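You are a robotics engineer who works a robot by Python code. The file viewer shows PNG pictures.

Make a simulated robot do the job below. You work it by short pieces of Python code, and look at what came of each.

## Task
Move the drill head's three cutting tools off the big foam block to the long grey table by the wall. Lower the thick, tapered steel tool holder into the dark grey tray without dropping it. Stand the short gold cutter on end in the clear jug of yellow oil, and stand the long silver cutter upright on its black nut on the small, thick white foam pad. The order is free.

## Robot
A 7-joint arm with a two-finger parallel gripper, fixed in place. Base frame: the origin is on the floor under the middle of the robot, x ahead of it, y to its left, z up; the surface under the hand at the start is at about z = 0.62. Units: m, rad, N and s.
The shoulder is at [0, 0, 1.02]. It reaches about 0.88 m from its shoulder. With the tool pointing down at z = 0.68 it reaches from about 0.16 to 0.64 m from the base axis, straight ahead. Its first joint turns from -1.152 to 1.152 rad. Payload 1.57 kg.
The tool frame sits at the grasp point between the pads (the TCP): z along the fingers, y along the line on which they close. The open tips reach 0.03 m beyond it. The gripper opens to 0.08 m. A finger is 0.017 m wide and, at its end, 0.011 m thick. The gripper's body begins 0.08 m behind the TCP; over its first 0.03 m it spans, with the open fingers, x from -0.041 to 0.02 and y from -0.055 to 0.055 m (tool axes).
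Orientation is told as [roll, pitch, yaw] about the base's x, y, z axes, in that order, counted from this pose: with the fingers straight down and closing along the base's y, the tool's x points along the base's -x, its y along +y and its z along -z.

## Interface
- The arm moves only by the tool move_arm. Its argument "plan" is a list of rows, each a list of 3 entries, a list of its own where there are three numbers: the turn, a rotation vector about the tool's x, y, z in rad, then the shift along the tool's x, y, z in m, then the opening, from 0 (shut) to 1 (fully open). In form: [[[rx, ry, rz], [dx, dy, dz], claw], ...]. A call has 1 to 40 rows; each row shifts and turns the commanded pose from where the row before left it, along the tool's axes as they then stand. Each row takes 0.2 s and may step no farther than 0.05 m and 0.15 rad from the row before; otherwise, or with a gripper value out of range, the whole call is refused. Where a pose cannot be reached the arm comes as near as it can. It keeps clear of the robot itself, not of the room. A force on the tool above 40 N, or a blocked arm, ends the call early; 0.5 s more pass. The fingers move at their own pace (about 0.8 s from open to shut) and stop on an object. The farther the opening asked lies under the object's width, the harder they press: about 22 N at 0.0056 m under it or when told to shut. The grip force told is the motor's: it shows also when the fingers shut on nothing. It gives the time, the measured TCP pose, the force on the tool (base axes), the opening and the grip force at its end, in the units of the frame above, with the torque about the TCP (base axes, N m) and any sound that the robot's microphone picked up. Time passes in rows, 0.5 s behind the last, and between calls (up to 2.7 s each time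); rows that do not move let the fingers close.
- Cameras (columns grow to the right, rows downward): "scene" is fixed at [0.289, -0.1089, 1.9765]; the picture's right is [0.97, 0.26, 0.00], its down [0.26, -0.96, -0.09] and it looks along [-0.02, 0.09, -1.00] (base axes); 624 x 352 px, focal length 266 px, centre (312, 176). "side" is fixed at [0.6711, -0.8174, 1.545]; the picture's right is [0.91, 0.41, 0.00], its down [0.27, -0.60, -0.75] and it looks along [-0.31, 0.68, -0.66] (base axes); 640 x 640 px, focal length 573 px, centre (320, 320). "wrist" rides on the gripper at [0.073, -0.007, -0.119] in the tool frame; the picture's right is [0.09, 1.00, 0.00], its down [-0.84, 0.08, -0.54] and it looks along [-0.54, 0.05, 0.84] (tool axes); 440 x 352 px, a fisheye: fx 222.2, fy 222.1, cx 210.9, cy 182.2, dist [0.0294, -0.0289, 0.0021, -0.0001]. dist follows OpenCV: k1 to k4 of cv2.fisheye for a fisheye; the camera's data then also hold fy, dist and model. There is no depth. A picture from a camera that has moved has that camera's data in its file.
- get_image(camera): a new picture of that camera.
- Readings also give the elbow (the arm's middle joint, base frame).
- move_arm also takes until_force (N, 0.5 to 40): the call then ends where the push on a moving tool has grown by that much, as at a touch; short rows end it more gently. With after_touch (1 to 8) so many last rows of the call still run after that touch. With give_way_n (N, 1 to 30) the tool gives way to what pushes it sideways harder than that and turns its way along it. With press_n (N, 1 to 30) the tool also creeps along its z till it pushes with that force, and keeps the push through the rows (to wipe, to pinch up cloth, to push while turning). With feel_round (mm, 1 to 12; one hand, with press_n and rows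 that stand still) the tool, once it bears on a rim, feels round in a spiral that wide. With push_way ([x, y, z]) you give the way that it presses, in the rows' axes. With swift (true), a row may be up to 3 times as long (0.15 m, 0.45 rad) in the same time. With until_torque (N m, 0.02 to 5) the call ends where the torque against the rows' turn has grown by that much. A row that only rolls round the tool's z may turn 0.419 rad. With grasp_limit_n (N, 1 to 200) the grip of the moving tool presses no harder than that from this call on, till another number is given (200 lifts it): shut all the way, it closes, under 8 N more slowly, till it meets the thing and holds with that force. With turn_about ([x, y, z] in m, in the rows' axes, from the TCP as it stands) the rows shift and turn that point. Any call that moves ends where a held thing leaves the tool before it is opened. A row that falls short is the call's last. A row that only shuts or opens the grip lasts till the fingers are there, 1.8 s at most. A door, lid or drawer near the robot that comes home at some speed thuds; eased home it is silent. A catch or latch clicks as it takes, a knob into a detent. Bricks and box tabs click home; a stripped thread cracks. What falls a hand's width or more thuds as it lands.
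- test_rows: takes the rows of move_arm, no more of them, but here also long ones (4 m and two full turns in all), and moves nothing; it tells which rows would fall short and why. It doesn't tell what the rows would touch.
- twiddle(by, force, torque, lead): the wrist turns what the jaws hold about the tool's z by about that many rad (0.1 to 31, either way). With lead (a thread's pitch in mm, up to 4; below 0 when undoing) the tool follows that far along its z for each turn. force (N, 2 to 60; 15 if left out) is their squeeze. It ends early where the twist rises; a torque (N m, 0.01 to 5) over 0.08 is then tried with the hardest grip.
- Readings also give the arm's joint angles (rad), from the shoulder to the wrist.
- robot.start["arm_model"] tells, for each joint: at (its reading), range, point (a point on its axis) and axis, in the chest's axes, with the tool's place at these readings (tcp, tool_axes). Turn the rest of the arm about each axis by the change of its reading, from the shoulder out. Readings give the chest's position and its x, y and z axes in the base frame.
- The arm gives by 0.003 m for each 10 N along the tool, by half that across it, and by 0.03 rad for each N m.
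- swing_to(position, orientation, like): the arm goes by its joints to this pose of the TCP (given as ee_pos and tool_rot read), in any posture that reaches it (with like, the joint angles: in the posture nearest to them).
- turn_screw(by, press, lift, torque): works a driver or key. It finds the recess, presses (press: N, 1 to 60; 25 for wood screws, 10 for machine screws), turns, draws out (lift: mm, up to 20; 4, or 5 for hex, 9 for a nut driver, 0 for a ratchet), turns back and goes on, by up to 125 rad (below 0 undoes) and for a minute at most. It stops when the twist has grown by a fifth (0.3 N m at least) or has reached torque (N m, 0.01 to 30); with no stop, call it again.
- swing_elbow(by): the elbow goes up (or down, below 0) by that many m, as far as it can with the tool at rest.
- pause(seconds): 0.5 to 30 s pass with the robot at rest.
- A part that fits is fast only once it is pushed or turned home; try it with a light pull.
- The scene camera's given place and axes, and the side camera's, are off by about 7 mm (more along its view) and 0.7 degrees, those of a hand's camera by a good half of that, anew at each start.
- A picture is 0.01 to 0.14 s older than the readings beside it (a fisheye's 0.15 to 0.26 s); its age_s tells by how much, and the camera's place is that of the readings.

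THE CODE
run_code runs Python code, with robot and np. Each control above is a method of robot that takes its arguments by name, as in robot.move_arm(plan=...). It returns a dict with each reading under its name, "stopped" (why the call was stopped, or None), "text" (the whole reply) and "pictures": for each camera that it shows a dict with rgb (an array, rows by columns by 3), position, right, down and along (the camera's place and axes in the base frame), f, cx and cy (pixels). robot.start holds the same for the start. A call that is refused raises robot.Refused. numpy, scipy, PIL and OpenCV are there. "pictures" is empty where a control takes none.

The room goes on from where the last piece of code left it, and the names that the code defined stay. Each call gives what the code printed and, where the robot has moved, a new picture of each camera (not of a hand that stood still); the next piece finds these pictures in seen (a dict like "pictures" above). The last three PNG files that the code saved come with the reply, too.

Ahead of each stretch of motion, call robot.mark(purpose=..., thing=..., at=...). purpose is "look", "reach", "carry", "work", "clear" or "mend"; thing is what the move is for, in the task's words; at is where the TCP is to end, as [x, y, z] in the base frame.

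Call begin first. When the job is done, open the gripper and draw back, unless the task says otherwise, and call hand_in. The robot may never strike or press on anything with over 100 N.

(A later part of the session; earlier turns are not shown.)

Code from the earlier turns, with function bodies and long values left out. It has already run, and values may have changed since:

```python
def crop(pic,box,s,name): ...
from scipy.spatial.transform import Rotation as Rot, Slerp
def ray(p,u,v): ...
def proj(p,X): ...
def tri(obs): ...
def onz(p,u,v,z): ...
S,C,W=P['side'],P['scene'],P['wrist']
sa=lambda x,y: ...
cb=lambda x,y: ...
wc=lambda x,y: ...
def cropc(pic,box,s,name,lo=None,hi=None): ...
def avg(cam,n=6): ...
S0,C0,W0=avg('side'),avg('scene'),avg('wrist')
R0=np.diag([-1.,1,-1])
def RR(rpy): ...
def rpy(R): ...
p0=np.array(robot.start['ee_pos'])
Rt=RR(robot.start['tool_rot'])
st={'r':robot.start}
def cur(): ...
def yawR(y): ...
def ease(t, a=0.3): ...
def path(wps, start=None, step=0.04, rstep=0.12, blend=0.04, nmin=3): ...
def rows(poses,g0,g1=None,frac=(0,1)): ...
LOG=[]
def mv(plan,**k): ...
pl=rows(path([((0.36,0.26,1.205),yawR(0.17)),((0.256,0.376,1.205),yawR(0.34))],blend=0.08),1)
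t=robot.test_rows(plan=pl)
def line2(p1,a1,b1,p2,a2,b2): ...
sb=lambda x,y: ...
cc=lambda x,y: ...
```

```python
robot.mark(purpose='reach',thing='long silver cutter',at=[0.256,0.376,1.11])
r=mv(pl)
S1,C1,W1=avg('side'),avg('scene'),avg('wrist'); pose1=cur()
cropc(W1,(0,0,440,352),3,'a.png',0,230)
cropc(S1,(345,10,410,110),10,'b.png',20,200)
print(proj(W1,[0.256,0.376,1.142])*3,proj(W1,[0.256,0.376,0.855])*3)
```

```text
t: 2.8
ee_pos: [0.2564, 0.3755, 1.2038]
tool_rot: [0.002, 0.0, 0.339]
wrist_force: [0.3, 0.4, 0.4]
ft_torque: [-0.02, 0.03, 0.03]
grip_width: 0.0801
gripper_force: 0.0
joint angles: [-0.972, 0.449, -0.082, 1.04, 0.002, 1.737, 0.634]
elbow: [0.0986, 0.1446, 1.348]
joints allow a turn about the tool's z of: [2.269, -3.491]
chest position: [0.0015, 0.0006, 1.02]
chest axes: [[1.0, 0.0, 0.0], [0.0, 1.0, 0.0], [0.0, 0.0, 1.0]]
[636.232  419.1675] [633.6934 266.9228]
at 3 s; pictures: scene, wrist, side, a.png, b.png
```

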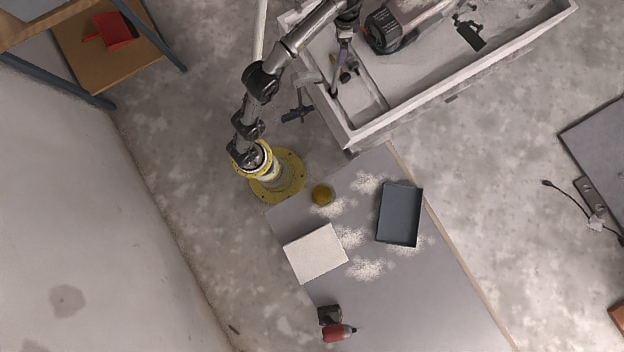

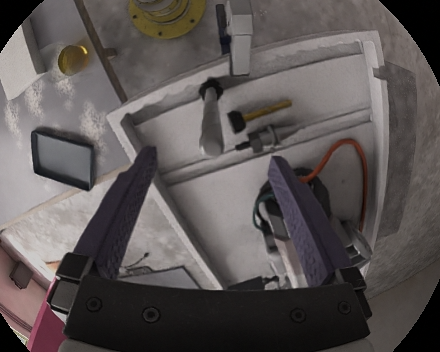

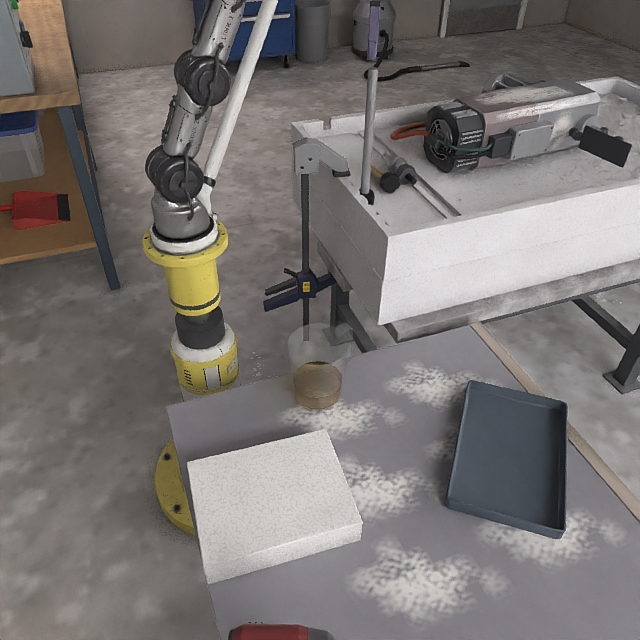

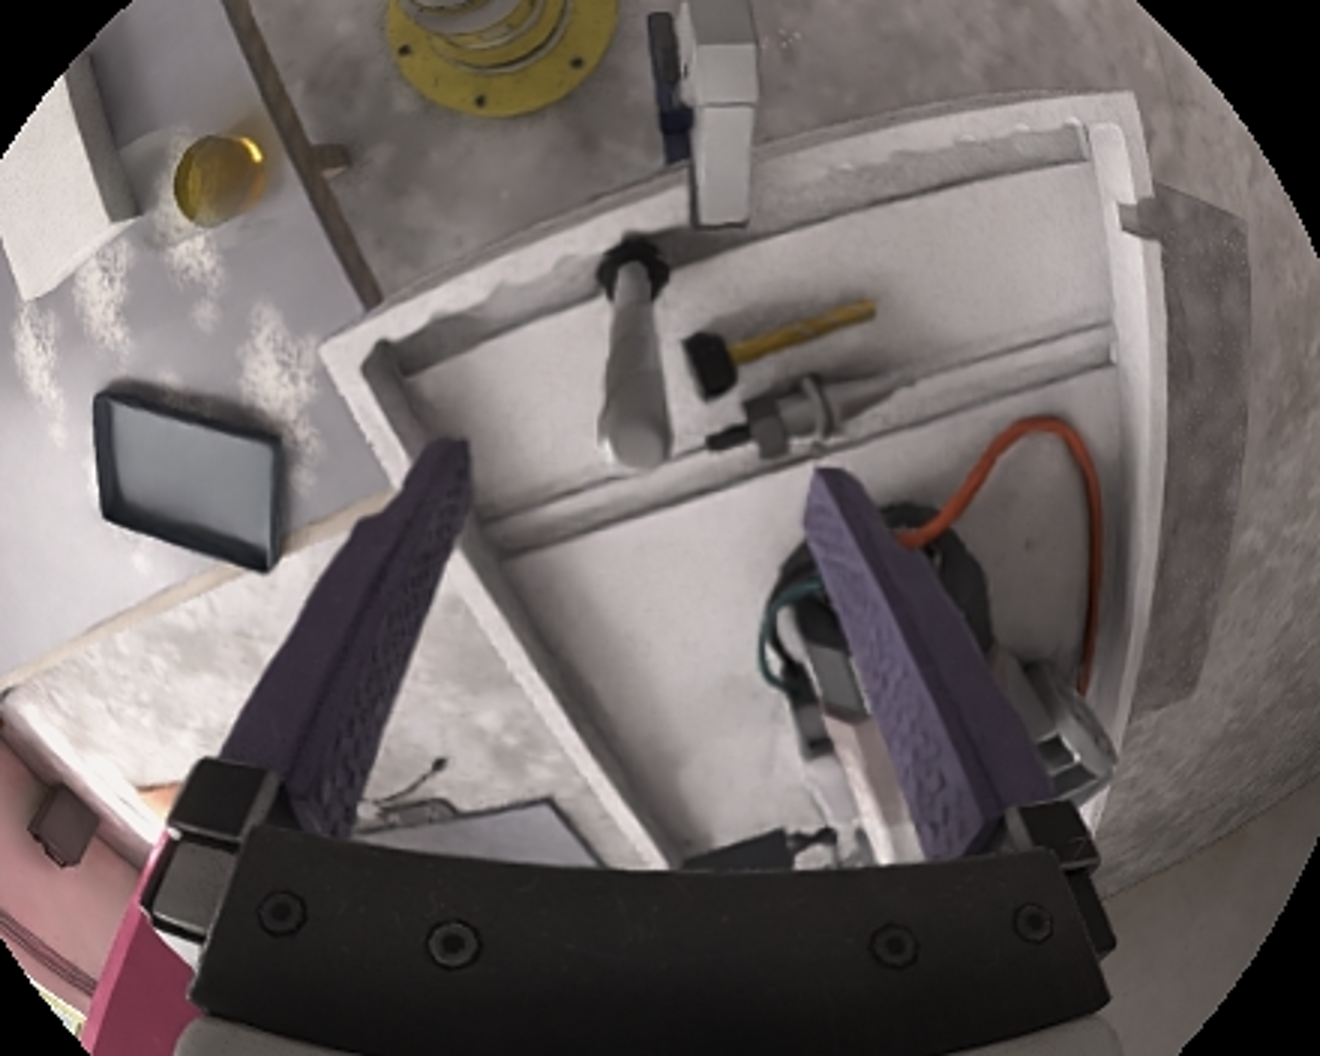

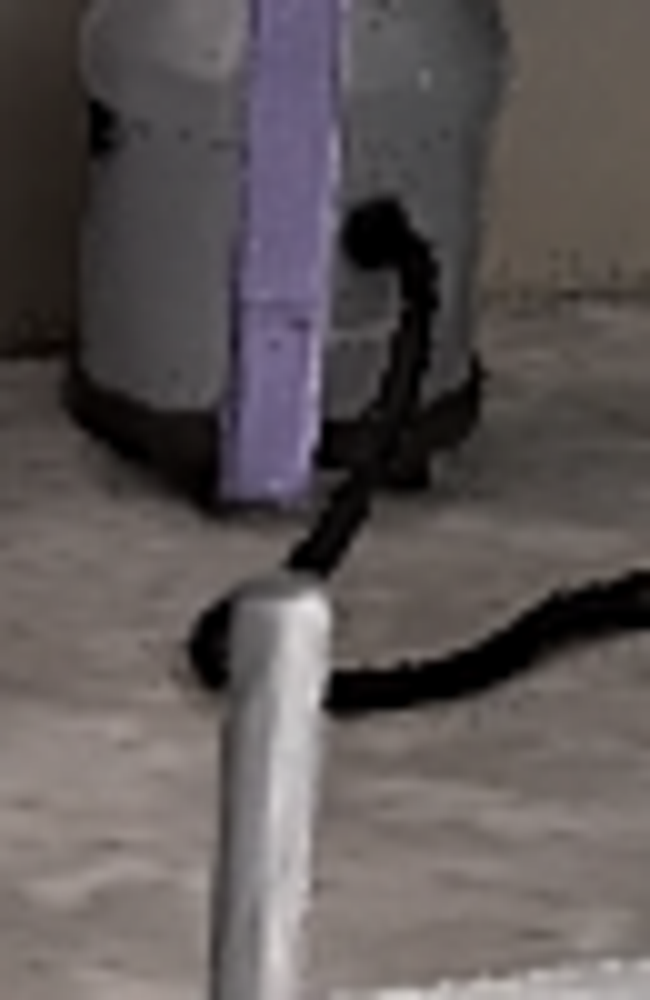

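```python
cropc(W1,(190,65,310,170),10,'a.png',0,200)
cropc(W1,(0,20,170,200),6,'b.png',0,220)
cropc(W1,(110,0,400,100),5,'c.png',0,220)
p1,R1=pose1
for sy in(-1,1):
  for y in (0.04,0.051):
    for x in(-.0085,.0085):
        X=p1+R1@[x,sy*y,.03]
        print(sy*y,x,(proj(S,X)+.5-[345,10])*10,proj(W1,X))
```

```text
-0.04 -0.0085 [334.594  499.5132] [158.7919 161.789 ]
-0.04 0.0085 [250.3487 497.2413] [158.3559 141.3937]
-0.051 -0.0085 [334.1072 517.1238] [145.0561 160.8456]
-0.051 0.0085 [249.262  514.8192] [143.9856 140.5829]
0.04 -0.0085 [337.937 378.573] [261.2757 170.0677]
0.04 0.0085 [257.812 376.519] [265.7362 150.5111]
0.051 -0.0085 [338.3712 362.8642] [274.4226 171.2878]
0.051 0.0085 [258.7814 360.8376] [279.4039 152.0596]
at 3 s; pictures: a.png, b.png, c.png
```

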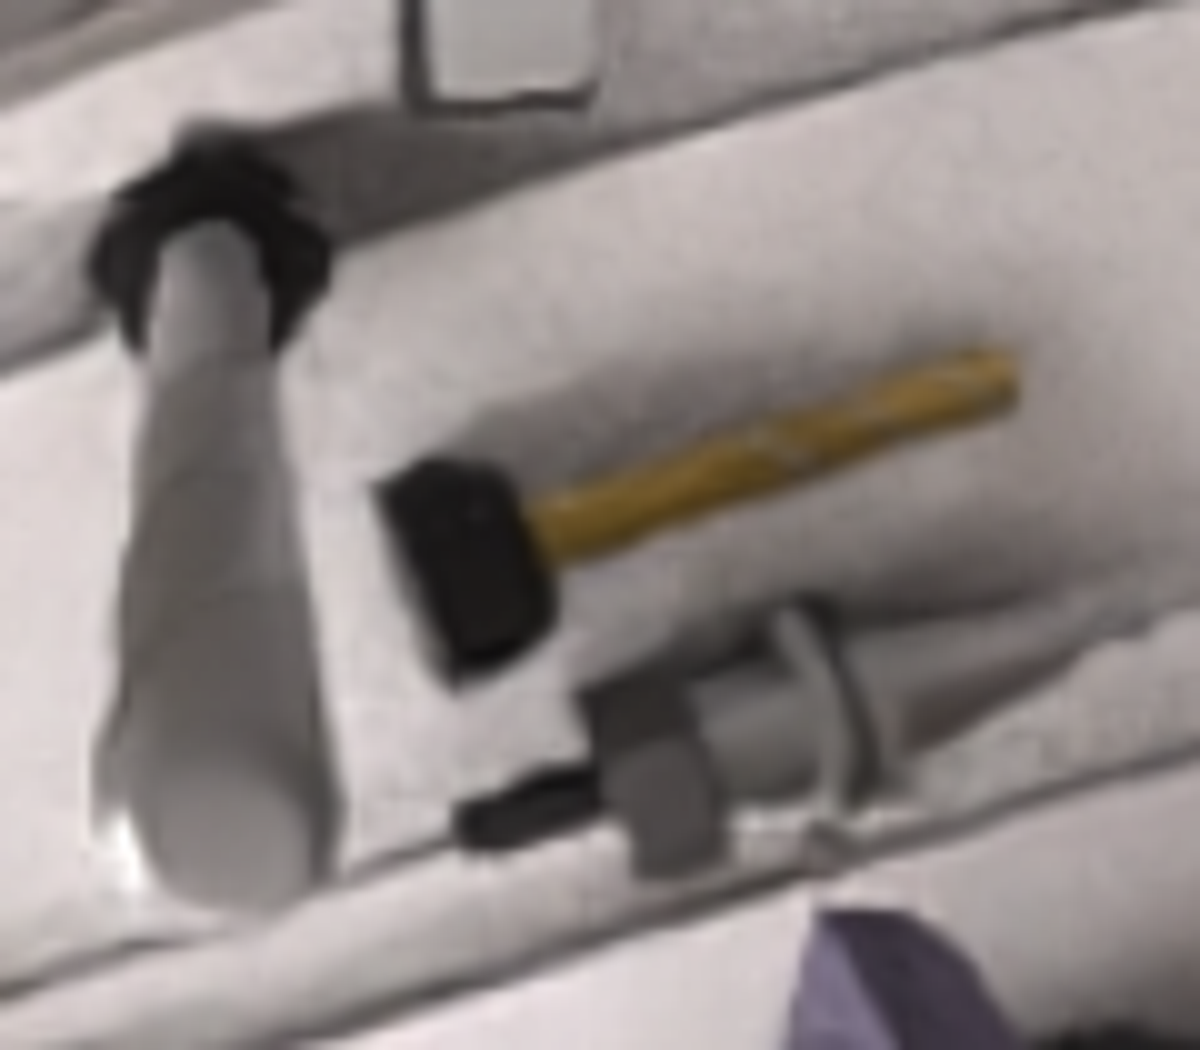

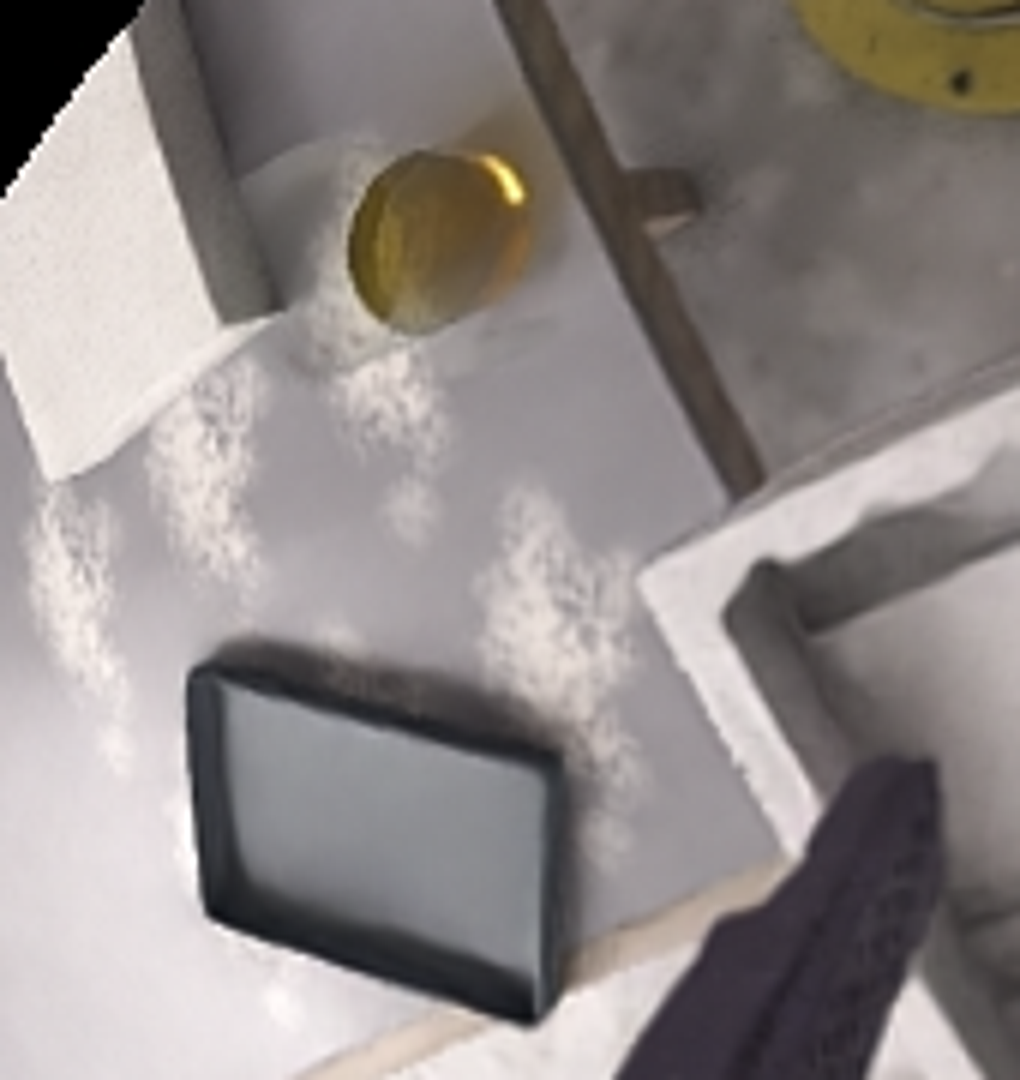

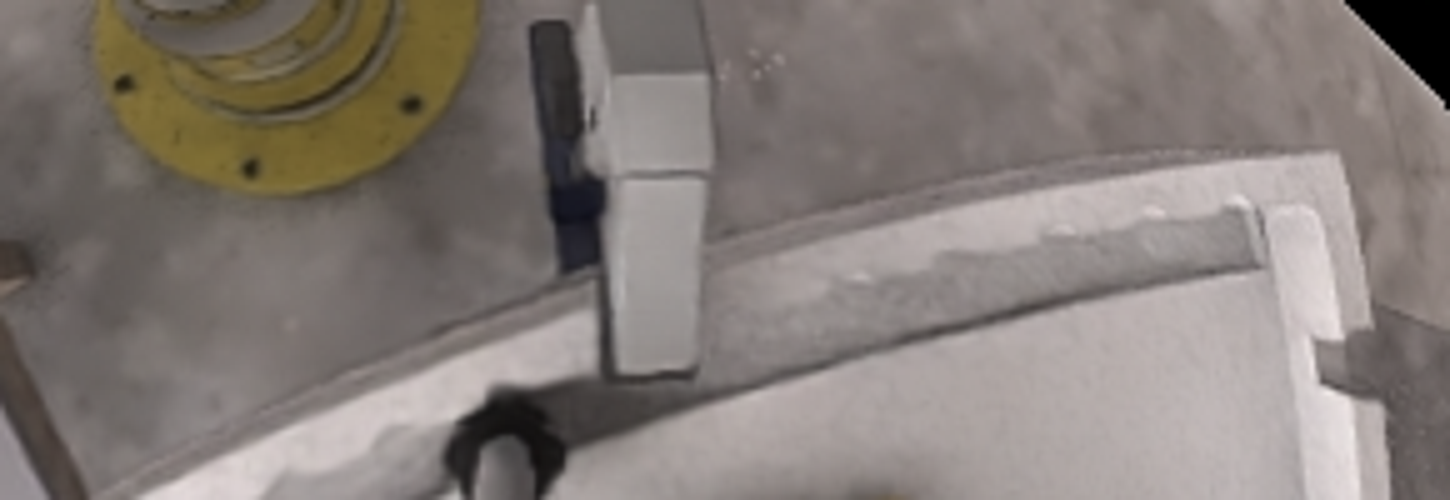

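```python
from scipy.optimize import least_squares
views={'S':S,'C':C,'W0':W0,'W1':W1}
def T(n,x0,y0,s): return lambda x,y,sig=0.7:(n,x0+x/s-.5,y0+y/s-.5,sig)
s1=T('S',320,50,6);c1=T('C',290,30,9);w1=T('W0',310,0,8)
s2=T('S',160,300,3);c2=T('C',255,140,6);w2=T('W0',0,0,4)
s3=T('S',280,60,4);c3=T('C',265,0,6)
wa=T('W1',190,65,10);wb=T('W1',0,20,6);wcc=T('W1',110,0,5);s4=T('S',345,10,10);s5=T('S',395,60,10)
OBS={
'stop':[s4(281,592),c1(452,232,1.5),wa(222,822,1.2)],
'sbase':[s1(272,850),c1(392,555),w1(322,232,1),wa(210,268,1)],
'gface':[s1(420,800),c1(510,450,1),w1(492,472),wa(418,587)],
'gtip':[c1(360,222,1),wa(1015,375)],
'htip':[s1(566,787),c1(617,402),w1(550,677),wa(457,828)],
'hface':[s1(527,757),c1(590,350),w1(622,622),wa(603,785)],
'htail':[s1(392,630,2),w1(862,443,1),wa(1145,612,1.5)],
'bc1':[s3(433,708),w2(945,250),wb(637,578)],
'bc2':[s3(43,250),c3(72,107),wcc(1338,152)],
'pad1':[s2(82,487),c2(167,641),w2(204,67)],
'pad2':[s2(496,390),c2(452,493),w2(390,280,1),wb(222,323)],
'pad2b':[w2(420,273),wb(283,311)],
'pad3':[s2(608,665),c2(563,722),w2(241,465),wb(50,484)],
'pad4':[s2(132,797,1.5),c2(277,872),w2(76,260)],
'tray1':[s2(926,241,1),c2(772,255,1),w2(760,563,1),wb(563,758,1.5)],
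'tray2':[s2(1222,305,1),c2(1008,290,1),w2(772,778,1),wb(535,1028,1)],
'tray3':[s2(1214,692,1),c2(965,646,1),wb(204,914,1)],
'tray4':[s2(860,597,1),c2(722,602,1),w2(402,584,1),wb(186,673,1)],
'tab1':[s2(20,320),c2(52,435)],
'tab2':[s2(932,78),w2(1028,527)],
'bolt1':[c2(283,215),w2(798,77),wcc(251,168)],
'bolt2':[c2(210,83),wcc(411,103)],
'bolt3':[w2(666,38),wcc(124,83)],
}
KNOWN=[(s5(183,890,.5),p0+Rt@[0,-.051,.03]),(s5(328,688,.7),p0+Rt@[0,.04,.03]),(s4(265,503,.5),p1+R1@[0,-.051,.03]),
       (('W1',213.2,150.9,1.5),p1+R1@[.0085,0,.03])]
ZK={'tab1':(0.62,.006),'tab2':(0.62,.006)}
def corr(p,x):
    k=2 if p.get('model')=='fisheye' else (0 if p['f']>500 else 1)
    e=x[6*k:6*k+6]; M=np.stack([p['right'],p['down'],p['along']],1); M2=M@Rot.from_rotvec(e[3:]).as_matrix()
    q=dict(p); q['position']=p['position']+M@e[:3]; q['right'],q['down'],q['along']=M2.T; return q
def BA(verbose=True):
    global CAL,PT
    names=list(OBS); X0=[tri([(views[n],u,v) for n,u,v,s in OBS[k]])[0] for k in names]
    def f(x):
        V={n:corr(p,x) for n,p in views.items()}; r=[]
        for i,k in enumerate(names):
            X=x[18+3*i:21+3*i]
            for n,u,v,s in OBS[k]: r+=list((proj(V[n],X)-[u,v])/s)
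            if k in ZK: r.append((X[2]-ZK[k][0])/ZK[k][1])
        for (n,u,v,s),X in KNOWN: r+=list((proj(V[n],X)-[u,v])/s)
        r+=list(x[:18]/np.array(([.005,.005,.008]+[.008]*3)*2+[.003]*3+[.005]*3))
        return np.array(r)
    o=least_squares(f,np.concatenate([np.zeros(18)]+X0),loss='soft_l1',x_scale=0.01)
    CAL=o.x[:18]; PT={k:o.x[18+3*i:21+3*i] for i,k in enumerate(names)}
    V={n:corr(p,CAL) for n,p in views.items()}
    print(CAL.reshape(3,6))
    if verbose:
        for k in names: print(k,PT[k],[round(float(np.linalg.norm(proj(V[n],PT[k])-[u,v])),1) for n,u,v,s in OBS[k]])
        print([(proj(V[n],X)-[u,v]).round(1) for (n,u,v,s),X in KNOWN])
BA()
```

```text
[[-0.002  -0.0026  0.0078 -0.0007  0.0064 -0.0013]
 [ 0.0011  0.0014 -0.0175 -0.0037  0.0026  0.0039]
 [ 0.0008 -0.0037  0.0026  0.0028 -0.0071  0.007 ]]
stop [0.2591 0.3768 1.1413] [0.2, 0.5, 0.2]
sbase [0.259  0.3747 0.8565] [0.4, 0.4, 0.8, 0.5]
gface [0.302  0.4428 0.8551] [0.8, 0.4, 0.1, 0.7]
gtip [0.2019 0.5456 0.8395] [0.2, 0.0]
htip [0.3512 0.4779 0.8551] [0.4, 0.6, 0.0, 0.2]
hface [0.3278 0.5035 0.8521] [0.2, 0.3, 0.4, 0.2]
htail [0.2331 0.5983 0.853 ] [1.3, 0.5, 0.3]
bc1 [0.3834 0.1782 0.876 ] [0.6, 12.9, 1.7]
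bc2 [-0.0673  0.6316  0.8752] [0.1, 0.3, 0.2]
pad1 [ 0.2143 -0.3642  0.6832] [0.0, 0.3, 0.3]
pad2 [ 0.4064 -0.1967  0.6801] [0.3, 1.0, 0.1, 0.9]
pad2b [ 0.4071 -0.201   0.6203] [0.2, 0.3]
pad3 [ 0.5372 -0.3441  0.685 ] [0.0, 0.2, 0.1, 0.1]
pad4 [ 0.3443 -0.5119  0.687 ] [0.4, 0.6, 0.3]
tray1 [0.6207 0.0705 0.6467] [0.2, 0.5, 0.7, 2.0]
tray2 [0.8162 0.087  0.6552] [0.2, 0.4, 0.3, 0.7]
tray3 [ 0.8434 -0.2067  0.6567] [0.1, 0.6, 0.3]
tray4 [ 0.6506 -0.2256  0.6515] [0.4, 1.1, 0.7, 0.6]
tab1 [ 0.0668 -0.2357  0.6223] [0.2, 0.4]
tab2 [0.5834 0.274  0.6209] [0.2, 0.3]
bolt1 [0.1765 0.0385 0.0592] [0.3, 0.3, 0.2]
bolt2 [0.0498 0.1726 0.0739] [0.0, 0.0]
bolt3 [ 0.1251 -0.1352  0.0629] [0.2, 0.2]
[array([-0.5, -0.1]), array([ 0.3, -0.5]), array([0.7, 0.5]), array([-0.3, -0.5])]
at 3 s; pictures: none, as the robot has not moved
```

```python
OBS['bc1']=[s3(433,708),w2(1000,273,1),wb(637,578)]; BA(False); print(PT['stop'],PT['sbase'])
robot.mark(purpose='reach',thing='long silver cutter',at=[0.2605,0.3763,1.112])
pl=rows(path([((0.2605,0.3763,1.17),yawR(.34)),((0.2605,0.3763,1.112),yawR(.34))],step=0.025),1,0.55)
r=mv(pl)
cropc(r['pictures']['side'] if 'side' in r['pictures'] else avg('side'),(340,40,405,140),10,'b.png',20,200)
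cropc(avg('wrist'),(140,60,290,300),4,'a.png',0,220)
```

```text
[[-0.0007 -0.0028  0.0096 -0.0005  0.0059 -0.0025]
 [ 0.0015  0.0013 -0.0157 -0.0032  0.0027  0.0026]
 [ 0.0004 -0.0039  0.0033  0.0029 -0.005   0.0063]]
[0.259  0.3767 1.1412] [0.2589 0.3749 0.8566]
t: 4.3
ee_pos: [0.2608, 0.3757, 1.1115]
tool_rot: [-0.002, -0.007, 0.338]
wrist_force: [-0.4, -1.0, 0.3]
ft_torque: [-0.02, 0.02, 0.01]
grip_width: 0.0439
gripper_force: 0.0
joint angles: [-0.967, 0.358, 0.058, 1.316, -0.003, 1.407, 0.628]
elbow: [0.0933, 0.1358, 1.3526]
joints allow a turn about the tool's z of: [2.269, -3.491]
chest position: [0.0015, 0.0006, 1.02]
chest axes: [[1.0, 0.0, 0.0], [0.0, 1.0, 0.0], [0.0, 0.0, 1.0]]
at 4 s; pictures: scene, wrist, side, b.png, a.png
```

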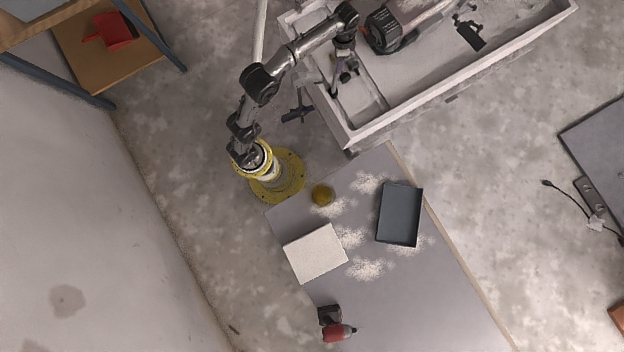

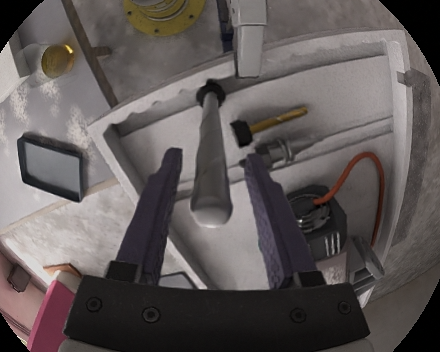

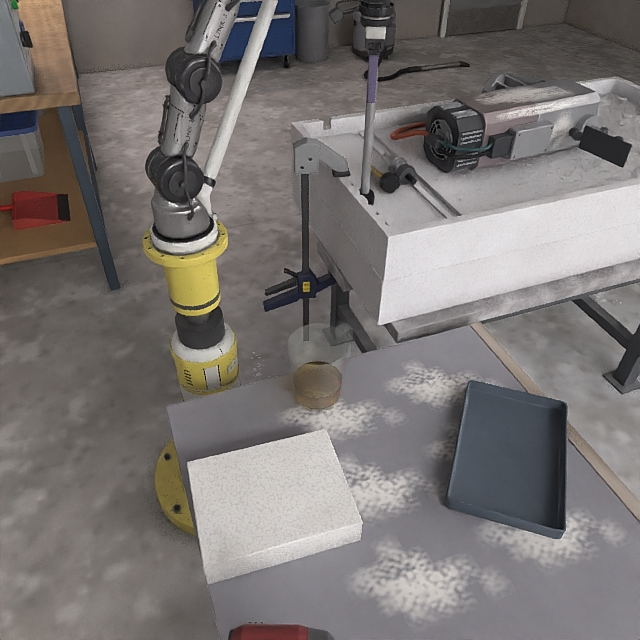

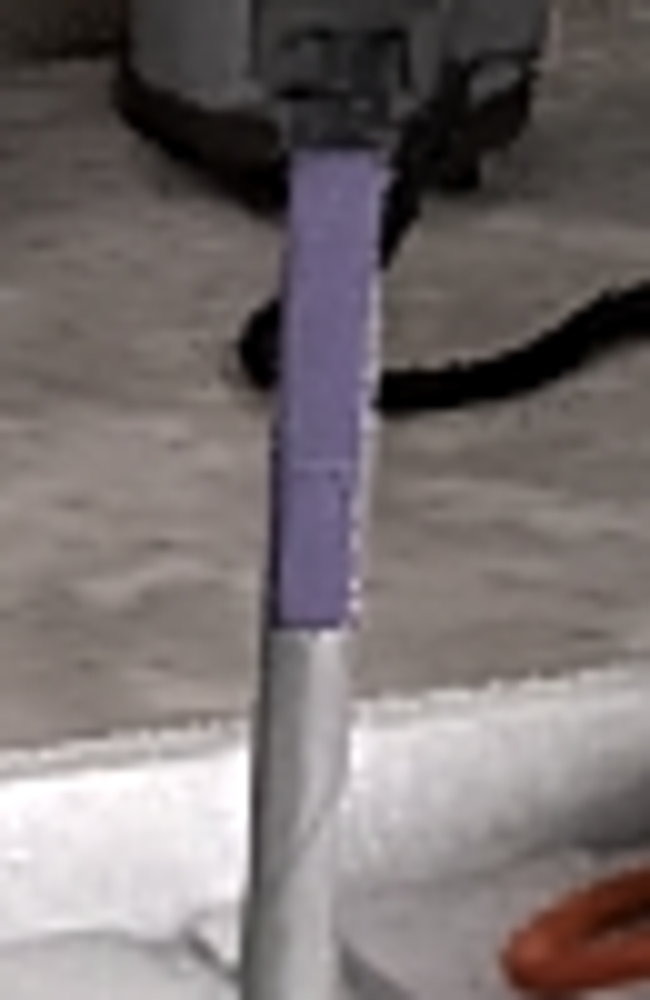

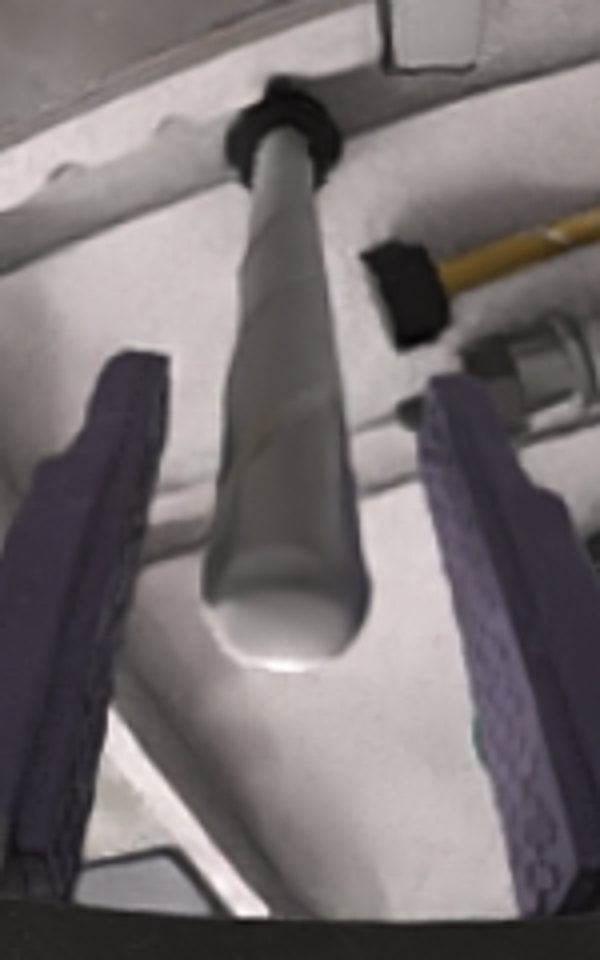

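```python
W2=avg('wrist'); S2=avg('side'); pose2=cur(); views['W2']=W2
r=mv([[[0,0,0],[0.001,-0.0012,0],0.4],[[0,0,0],[0,0,0],0.0]])
p,R=cur(); silver_grasp=(p,R)
if 0.012<r['grip_width']<0.025:
    robot.mark(purpose='carry',thing='long silver cutter',at=[0.375,-0.354,0.967])
    r=mv(rows(path([(p+[0,0,0.006],R),(p+[0.006,0.006,0.016],R),(p+[0.008,0.008,0.085],R)],step=0.02,blend=0.004),0))
cropc(avg('side'),(320,0,440,220),5,'b.png',20,220)
```

```text
t: 5.0
ee_pos: [0.2591, 0.3755, 1.1126]
tool_rot: [0.0, -0.001, 0.337]
wrist_force: [-0.6, -0.3, 0.4]
ft_torque: [-0.04, 0.26, -0.03]
grip_width: 0.0206
gripper_force: 21.8
joint angles: [-0.965, 0.354, 0.058, 1.319, -0.002, 1.408, 0.627]
elbow: [0.0941, 0.1334, 1.3506]
joints allow a turn about the tool's z of: [2.269, -3.491]
chest position: [0.0015, 0.0006, 1.02]
chest axes: [[1.0, 0.0, 0.0], [0.0, 1.0, 0.0], [0.0, 0.0, 1.0]]
t: 6.7
ee_pos: [0.2689, 0.3828, 1.1975]
tool_rot: [0.0, -0.001, 0.337]
wrist_force: [-0.5, 0.6, -4.3]
ft_torque: [0.02, 0.02, 0.0]
grip_width: 0.0206
gripper_force: 21.9
joint angles: [-0.96, 0.483, -0.075, 0.997, -0.002, 1.737, 0.62]
elbow: [0.1052, 0.1516, 1.3415]
joints allow a turn about the tool's z of: [2.269, -3.491]
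chest position: [0.0015, 0.0006, 1.02]
chest axes: [[1.0, 0.0, 0.0], [0.0, 1.0, 0.0], [0.0, 0.0, 1.0]]
at 7 s; pictures: scene, wrist, side, b.png
```

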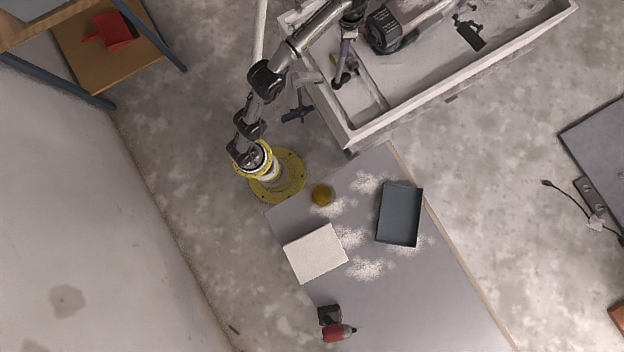

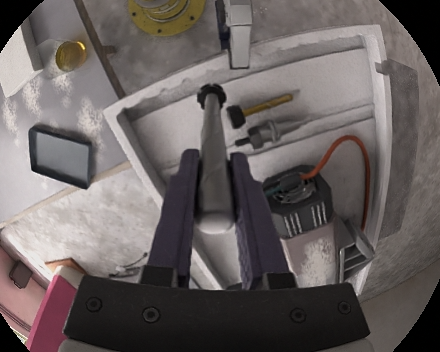

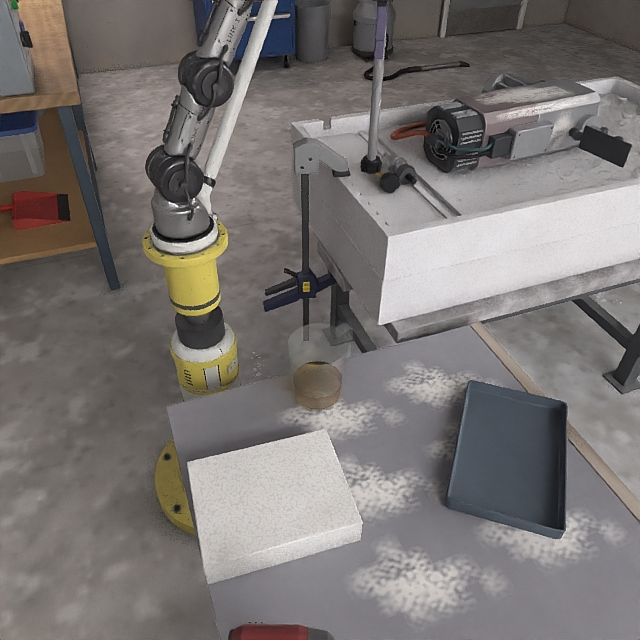

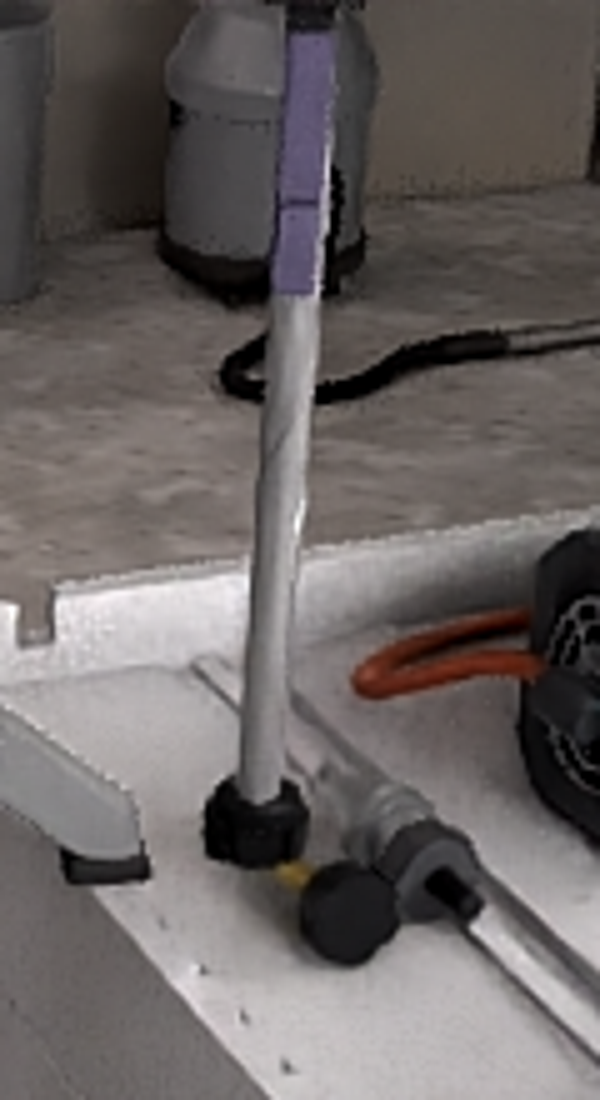

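```python
W3=avg('wrist'); S3=avg('side'); pose3=cur(); views['W3']=W3
Rz=yawR(.337)
pl=rows(path([((0.44,0.09,1.2),Rz),((0.43,-0.16,1.13),Rz),((0.3755,-0.354,1.03),Rz),((0.3755,-0.354,0.987),Rz)],step=0.04,blend=0.04),0)
print(len(pl),robot.test_rows(plan=pl)['text'])
r=mv(pl)
W4=avg('wrist'); S4=avg('side'); pose4=cur(); views['W4']=W4
cropc(S4,(210,330,330,520),6,'b.png',0,240)
p,R=cur(); Sc=corr(S,CAL)
for dz in(0.03,0.15,0.256,0.284): print(dz,(proj(Sc,p-[0,0,dz])+.5-[210,330])*6)
print((proj(Sc,[p[0],p[1],.684])+.5-[210,330])*6)
```

```text
31 every row is in reach
t: 13.3
ee_pos: [0.3786, -0.3537, 0.9891]
tool_rot: [-0.004, 0.0, 0.34]
wrist_force: [0.3, -0.6, -4.3]
ft_torque: [-0.03, 0.02, 0.01]
grip_width: 0.0206
gripper_force: 22.1
joint angles: [0.752, 0.529, 0.206, 1.241, -0.002, 1.162, -1.091]
elbow: [0.173, -0.1625, 1.3002]
joints allow a turn about the tool's z of: [4.014, -1.92]
chest position: [0.0015, 0.0006, 1.02]
chest axes: [[1.0, 0.0, 0.0], [0.0, 1.0, 0.0], [0.0, 0.0, 1.0]]
0.03 [311.3455 304.6506]
0.15 [340.9257 629.4229]
0.256 [362.8722 870.3811]
0.284 [368.1298 928.1067]
[371.9587 970.145 ]
at 13 s; pictures: scene, wrist, side, b.png
```

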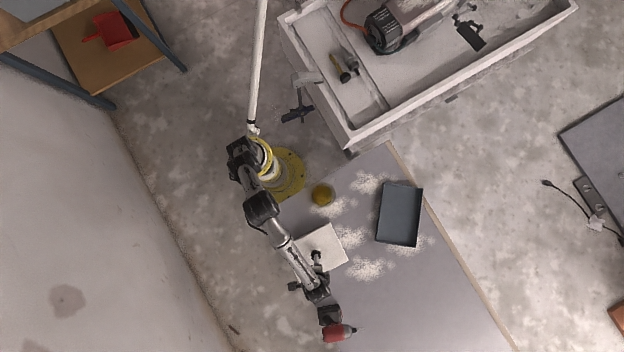

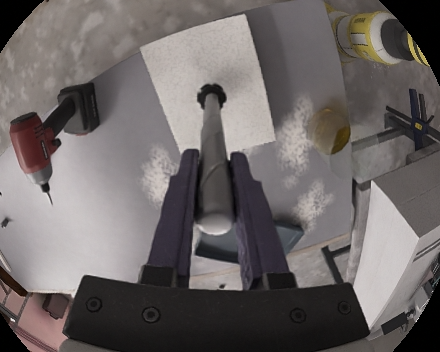

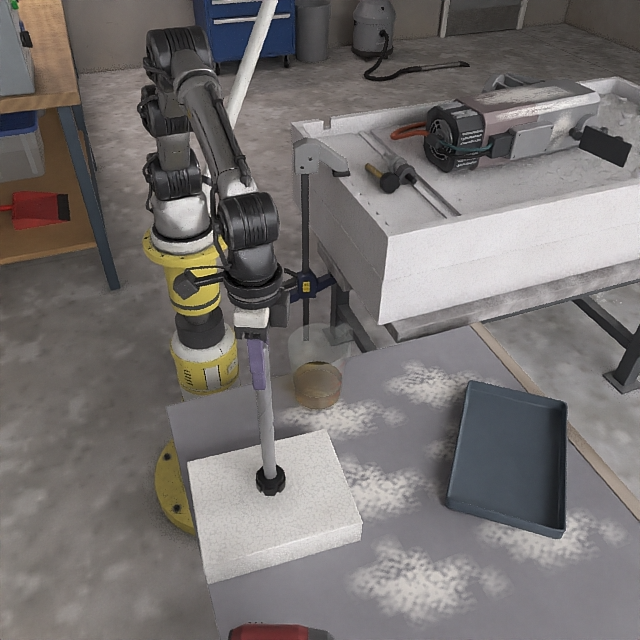

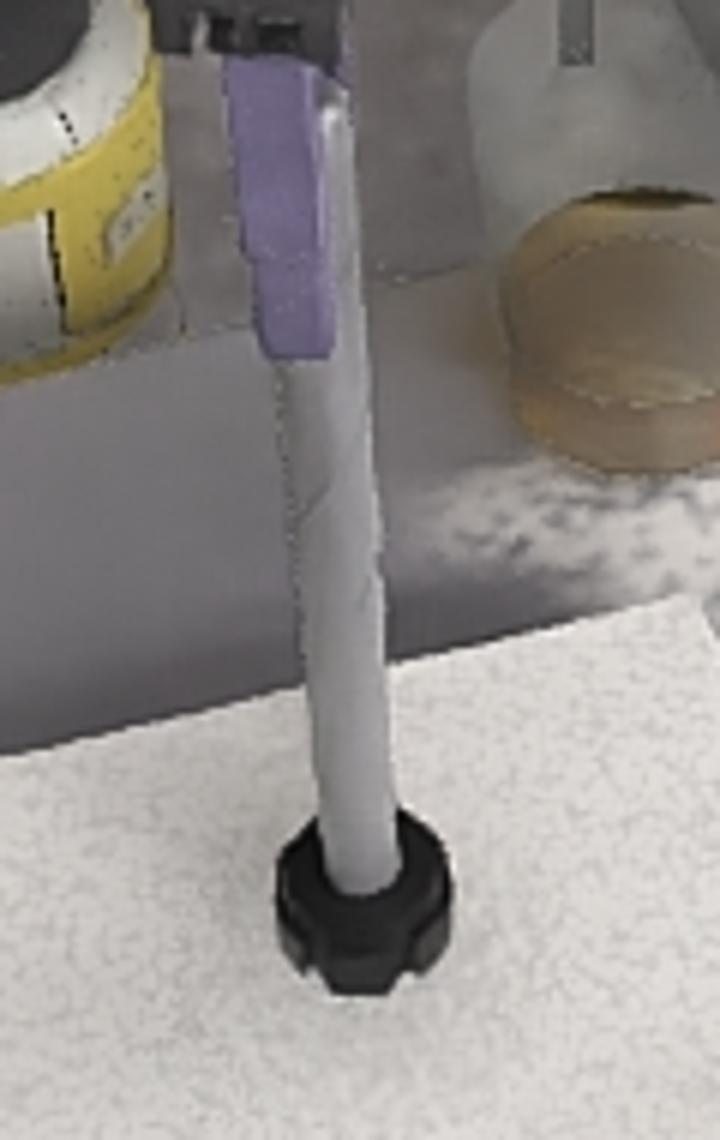

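```python
def straight(d,stepl,g,R=None):
    R=cur()[1] if R is None else R; d=np.array(d,float); n=int(np.ceil(np.linalg.norm(d)/stepl))
    return [[[0,0,0],(R.T@d/n).tolist(),g]]*n
r=mv(straight([0,0,-0.012],0.004,0)+straight([0,0,-0.022],0.002,0),until_force=3.0)
```

```text
t: 16.1
ee_pos: [0.3787, -0.3545, 0.964]
tool_rot: [-0.004, 0.0, 0.34]
wrist_force: [0.1, 0.2, -2.7]
ft_torque: [-0.01, -0.01, 0.01]
grip_width: 0.0206
gripper_force: 21.8
joint angles: [0.752, 0.543, 0.236, 1.26, -0.002, 1.101, -1.093]
elbow: [0.179, -0.1691, 1.2921]
joints allow a turn about the tool's z of: [4.014, -1.92]
chest position: [0.0015, 0.0006, 1.02]
chest axes: [[1.0, 0.0, 0.0], [0.0, 1.0, 0.0], [0.0, 0.0, 1.0]]
stopped in row 11: the force on the tool changed by as much as was asked; the commanded pose now lies on the row's line, as far along as the tool got
at 16 s; pictures: scene, wrist, side
```

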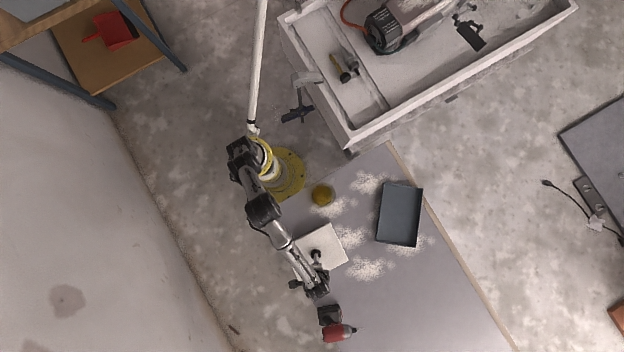

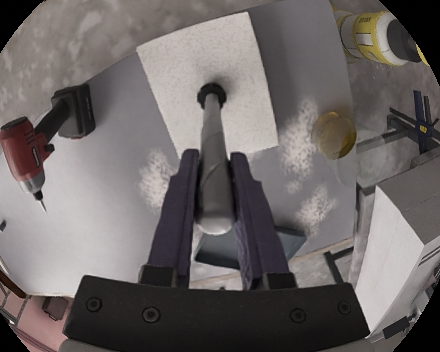

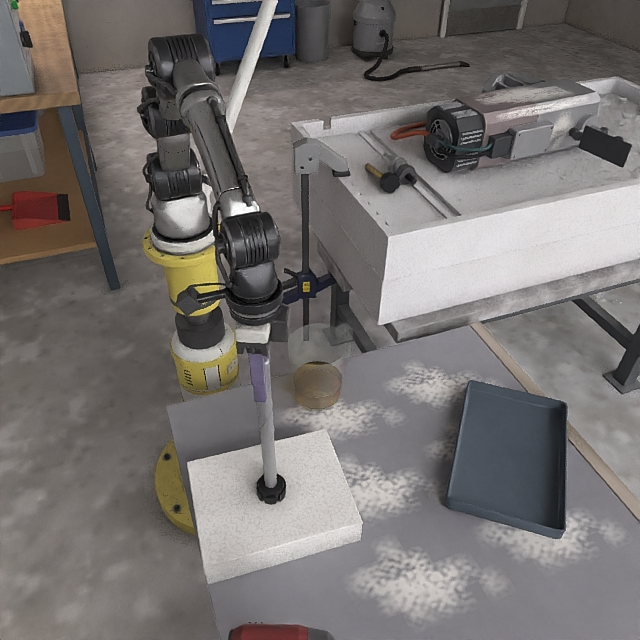

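```python
robot.mark(purpose='clear',thing='long silver cutter',at=[0.379,-0.354,1.08])
Z=[0,0,0]
r=mv([[Z,[0,0,0.0007],0],[Z,Z,0.24],[Z,Z,0.30],[Z,Z,0.4],[Z,Z,0.75]])
W5=avg('wrist'); S5=avg('side'); C5=avg('scene'); pose5=cur(); views['W5']=W5
cropc(S5,(345,125,445,215),10,'a.png',0,220)
cropc(C5,(315,35,375,95),16,'b.png',0,220)
cropc(W5,(290,85,380,195),10,'c.png',50,170)
```

```text
t: 17.8
ee_pos: [0.3788, -0.3544, 0.9639]
tool_rot: [0.003, -0.003, 0.341]
wrist_force: [-0.8, -0.1, -0.2]
mean force: [0.27, -0.1, -0.12]
ft_torque: [0.0, -0.02, -0.01]
grip_width: 0.06
gripper_force: 0.0
joint angles: [0.754, 0.545, 0.234, 1.257, 0.002, 1.107, -1.094]
elbow: [0.1794, -0.1687, 1.2896]
joints allow a turn about the tool's z of: [4.014, -1.92]
chest position: [0.0015, 0.0006, 1.02]
chest axes: [[1.0, 0.0, 0.0], [0.0, 1.0, 0.0], [0.0, 0.0, 1.0]]
at 18 s; pictures: scene, wrist, side, a.png, b.png, c.png
```

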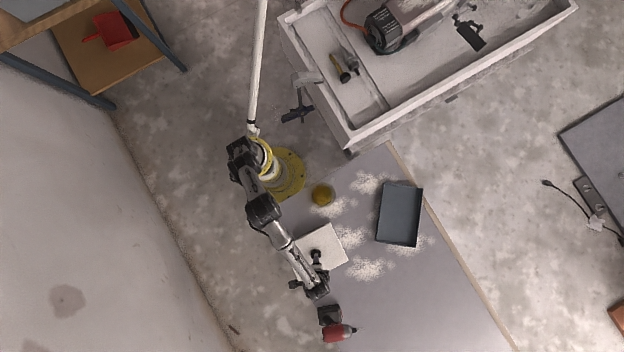

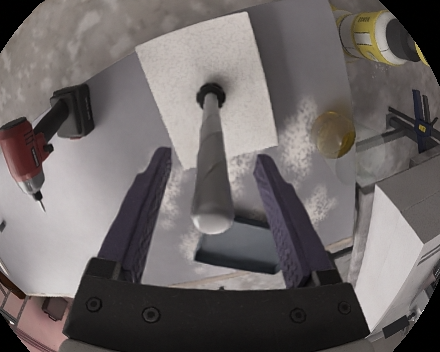

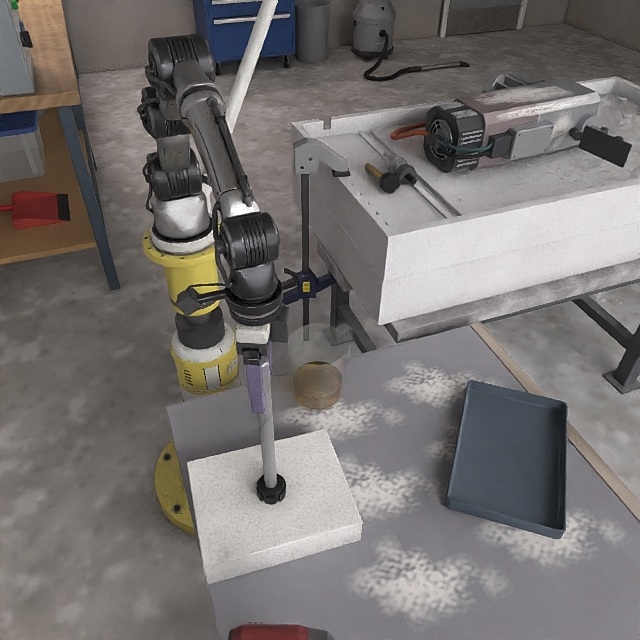

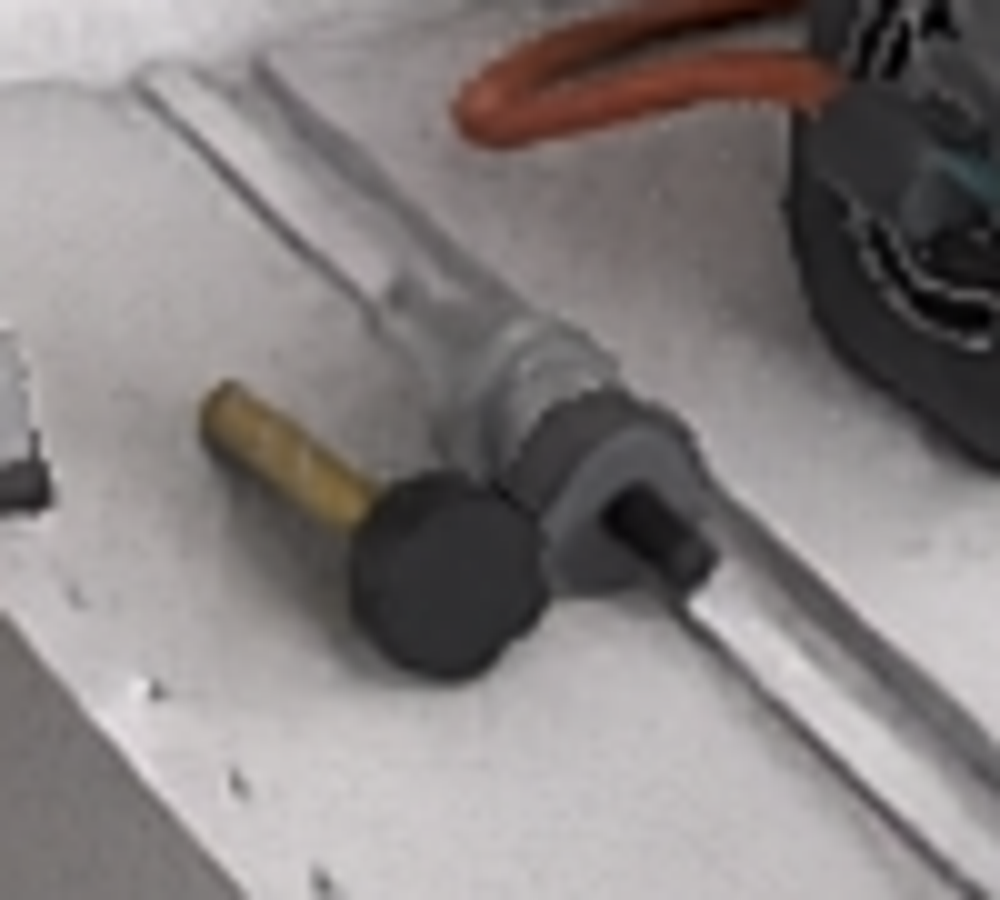

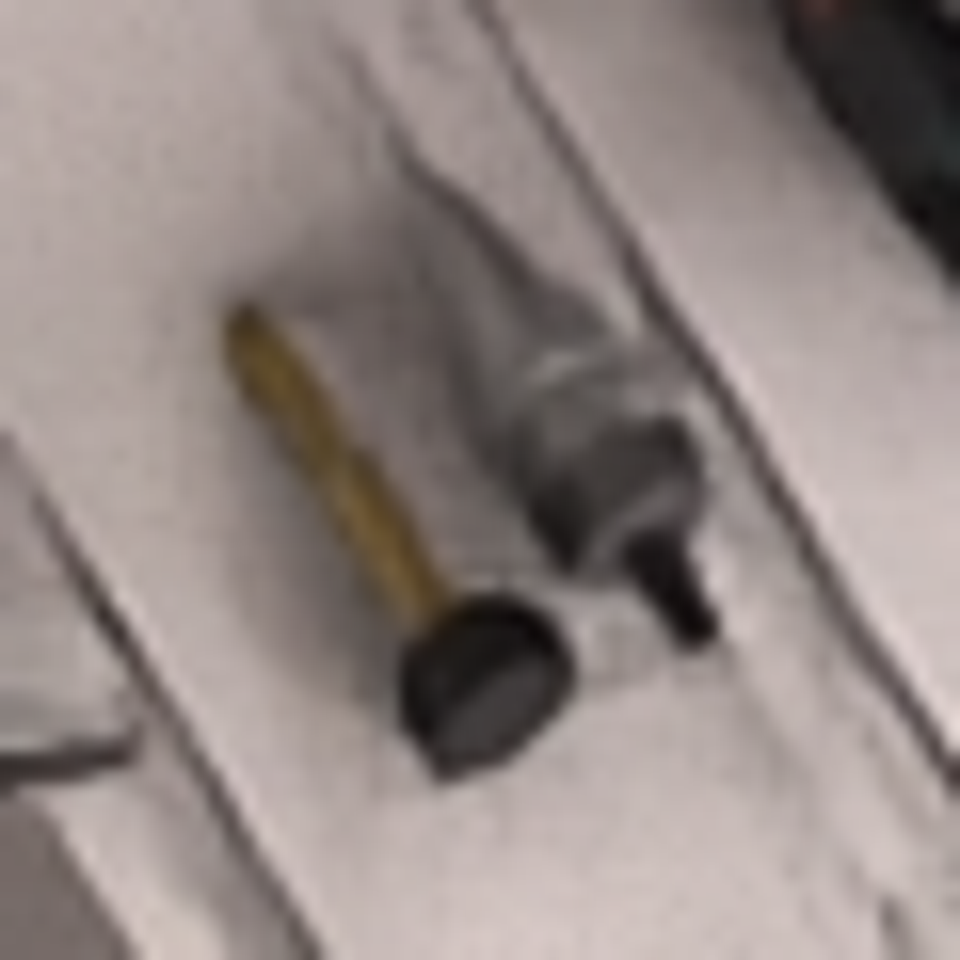

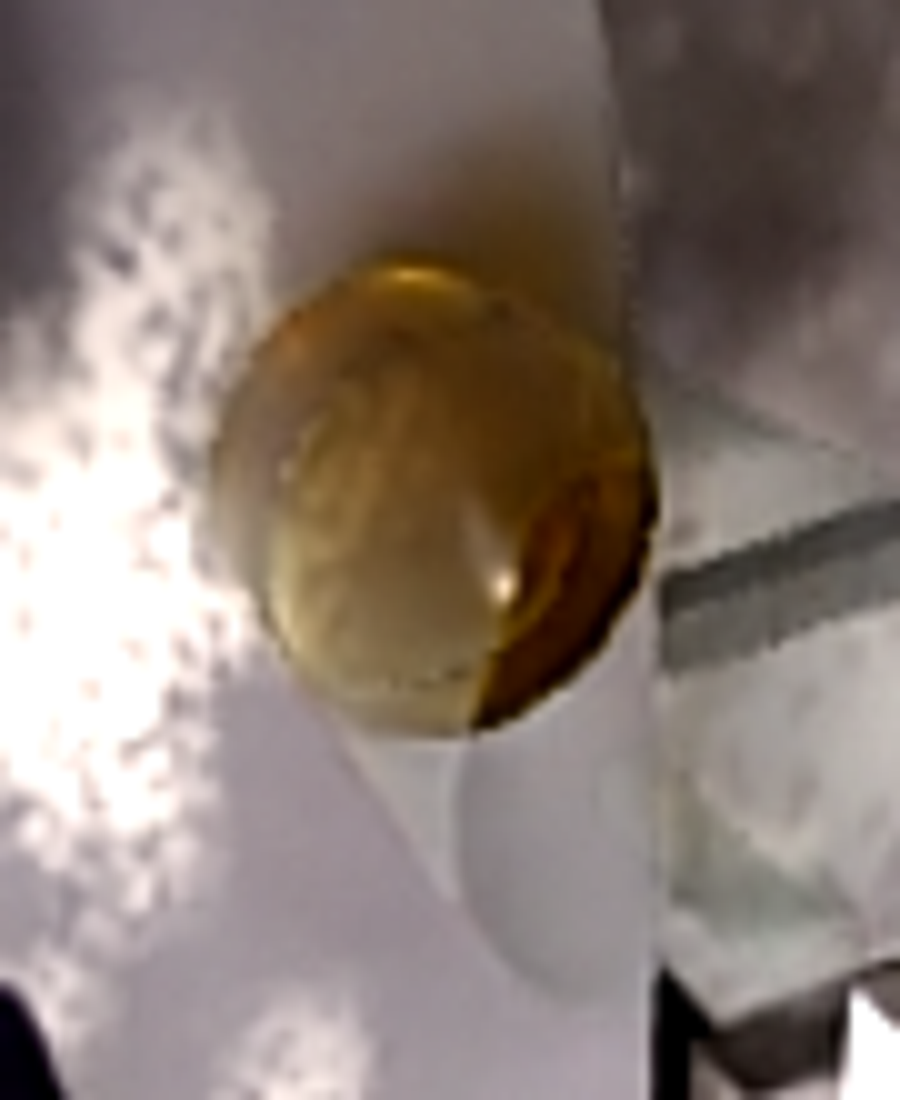

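```python
cropc(W5,(120,0,400,290),4,'a.png',0,230)
cropc(W2,(220,90,340,180),10,'b.png',0,200)
cropc(S5,(235,340,295,440),10,'c.png',0,220)
```

```text
at 18 s; pictures: a.png, b.png, c.png
```

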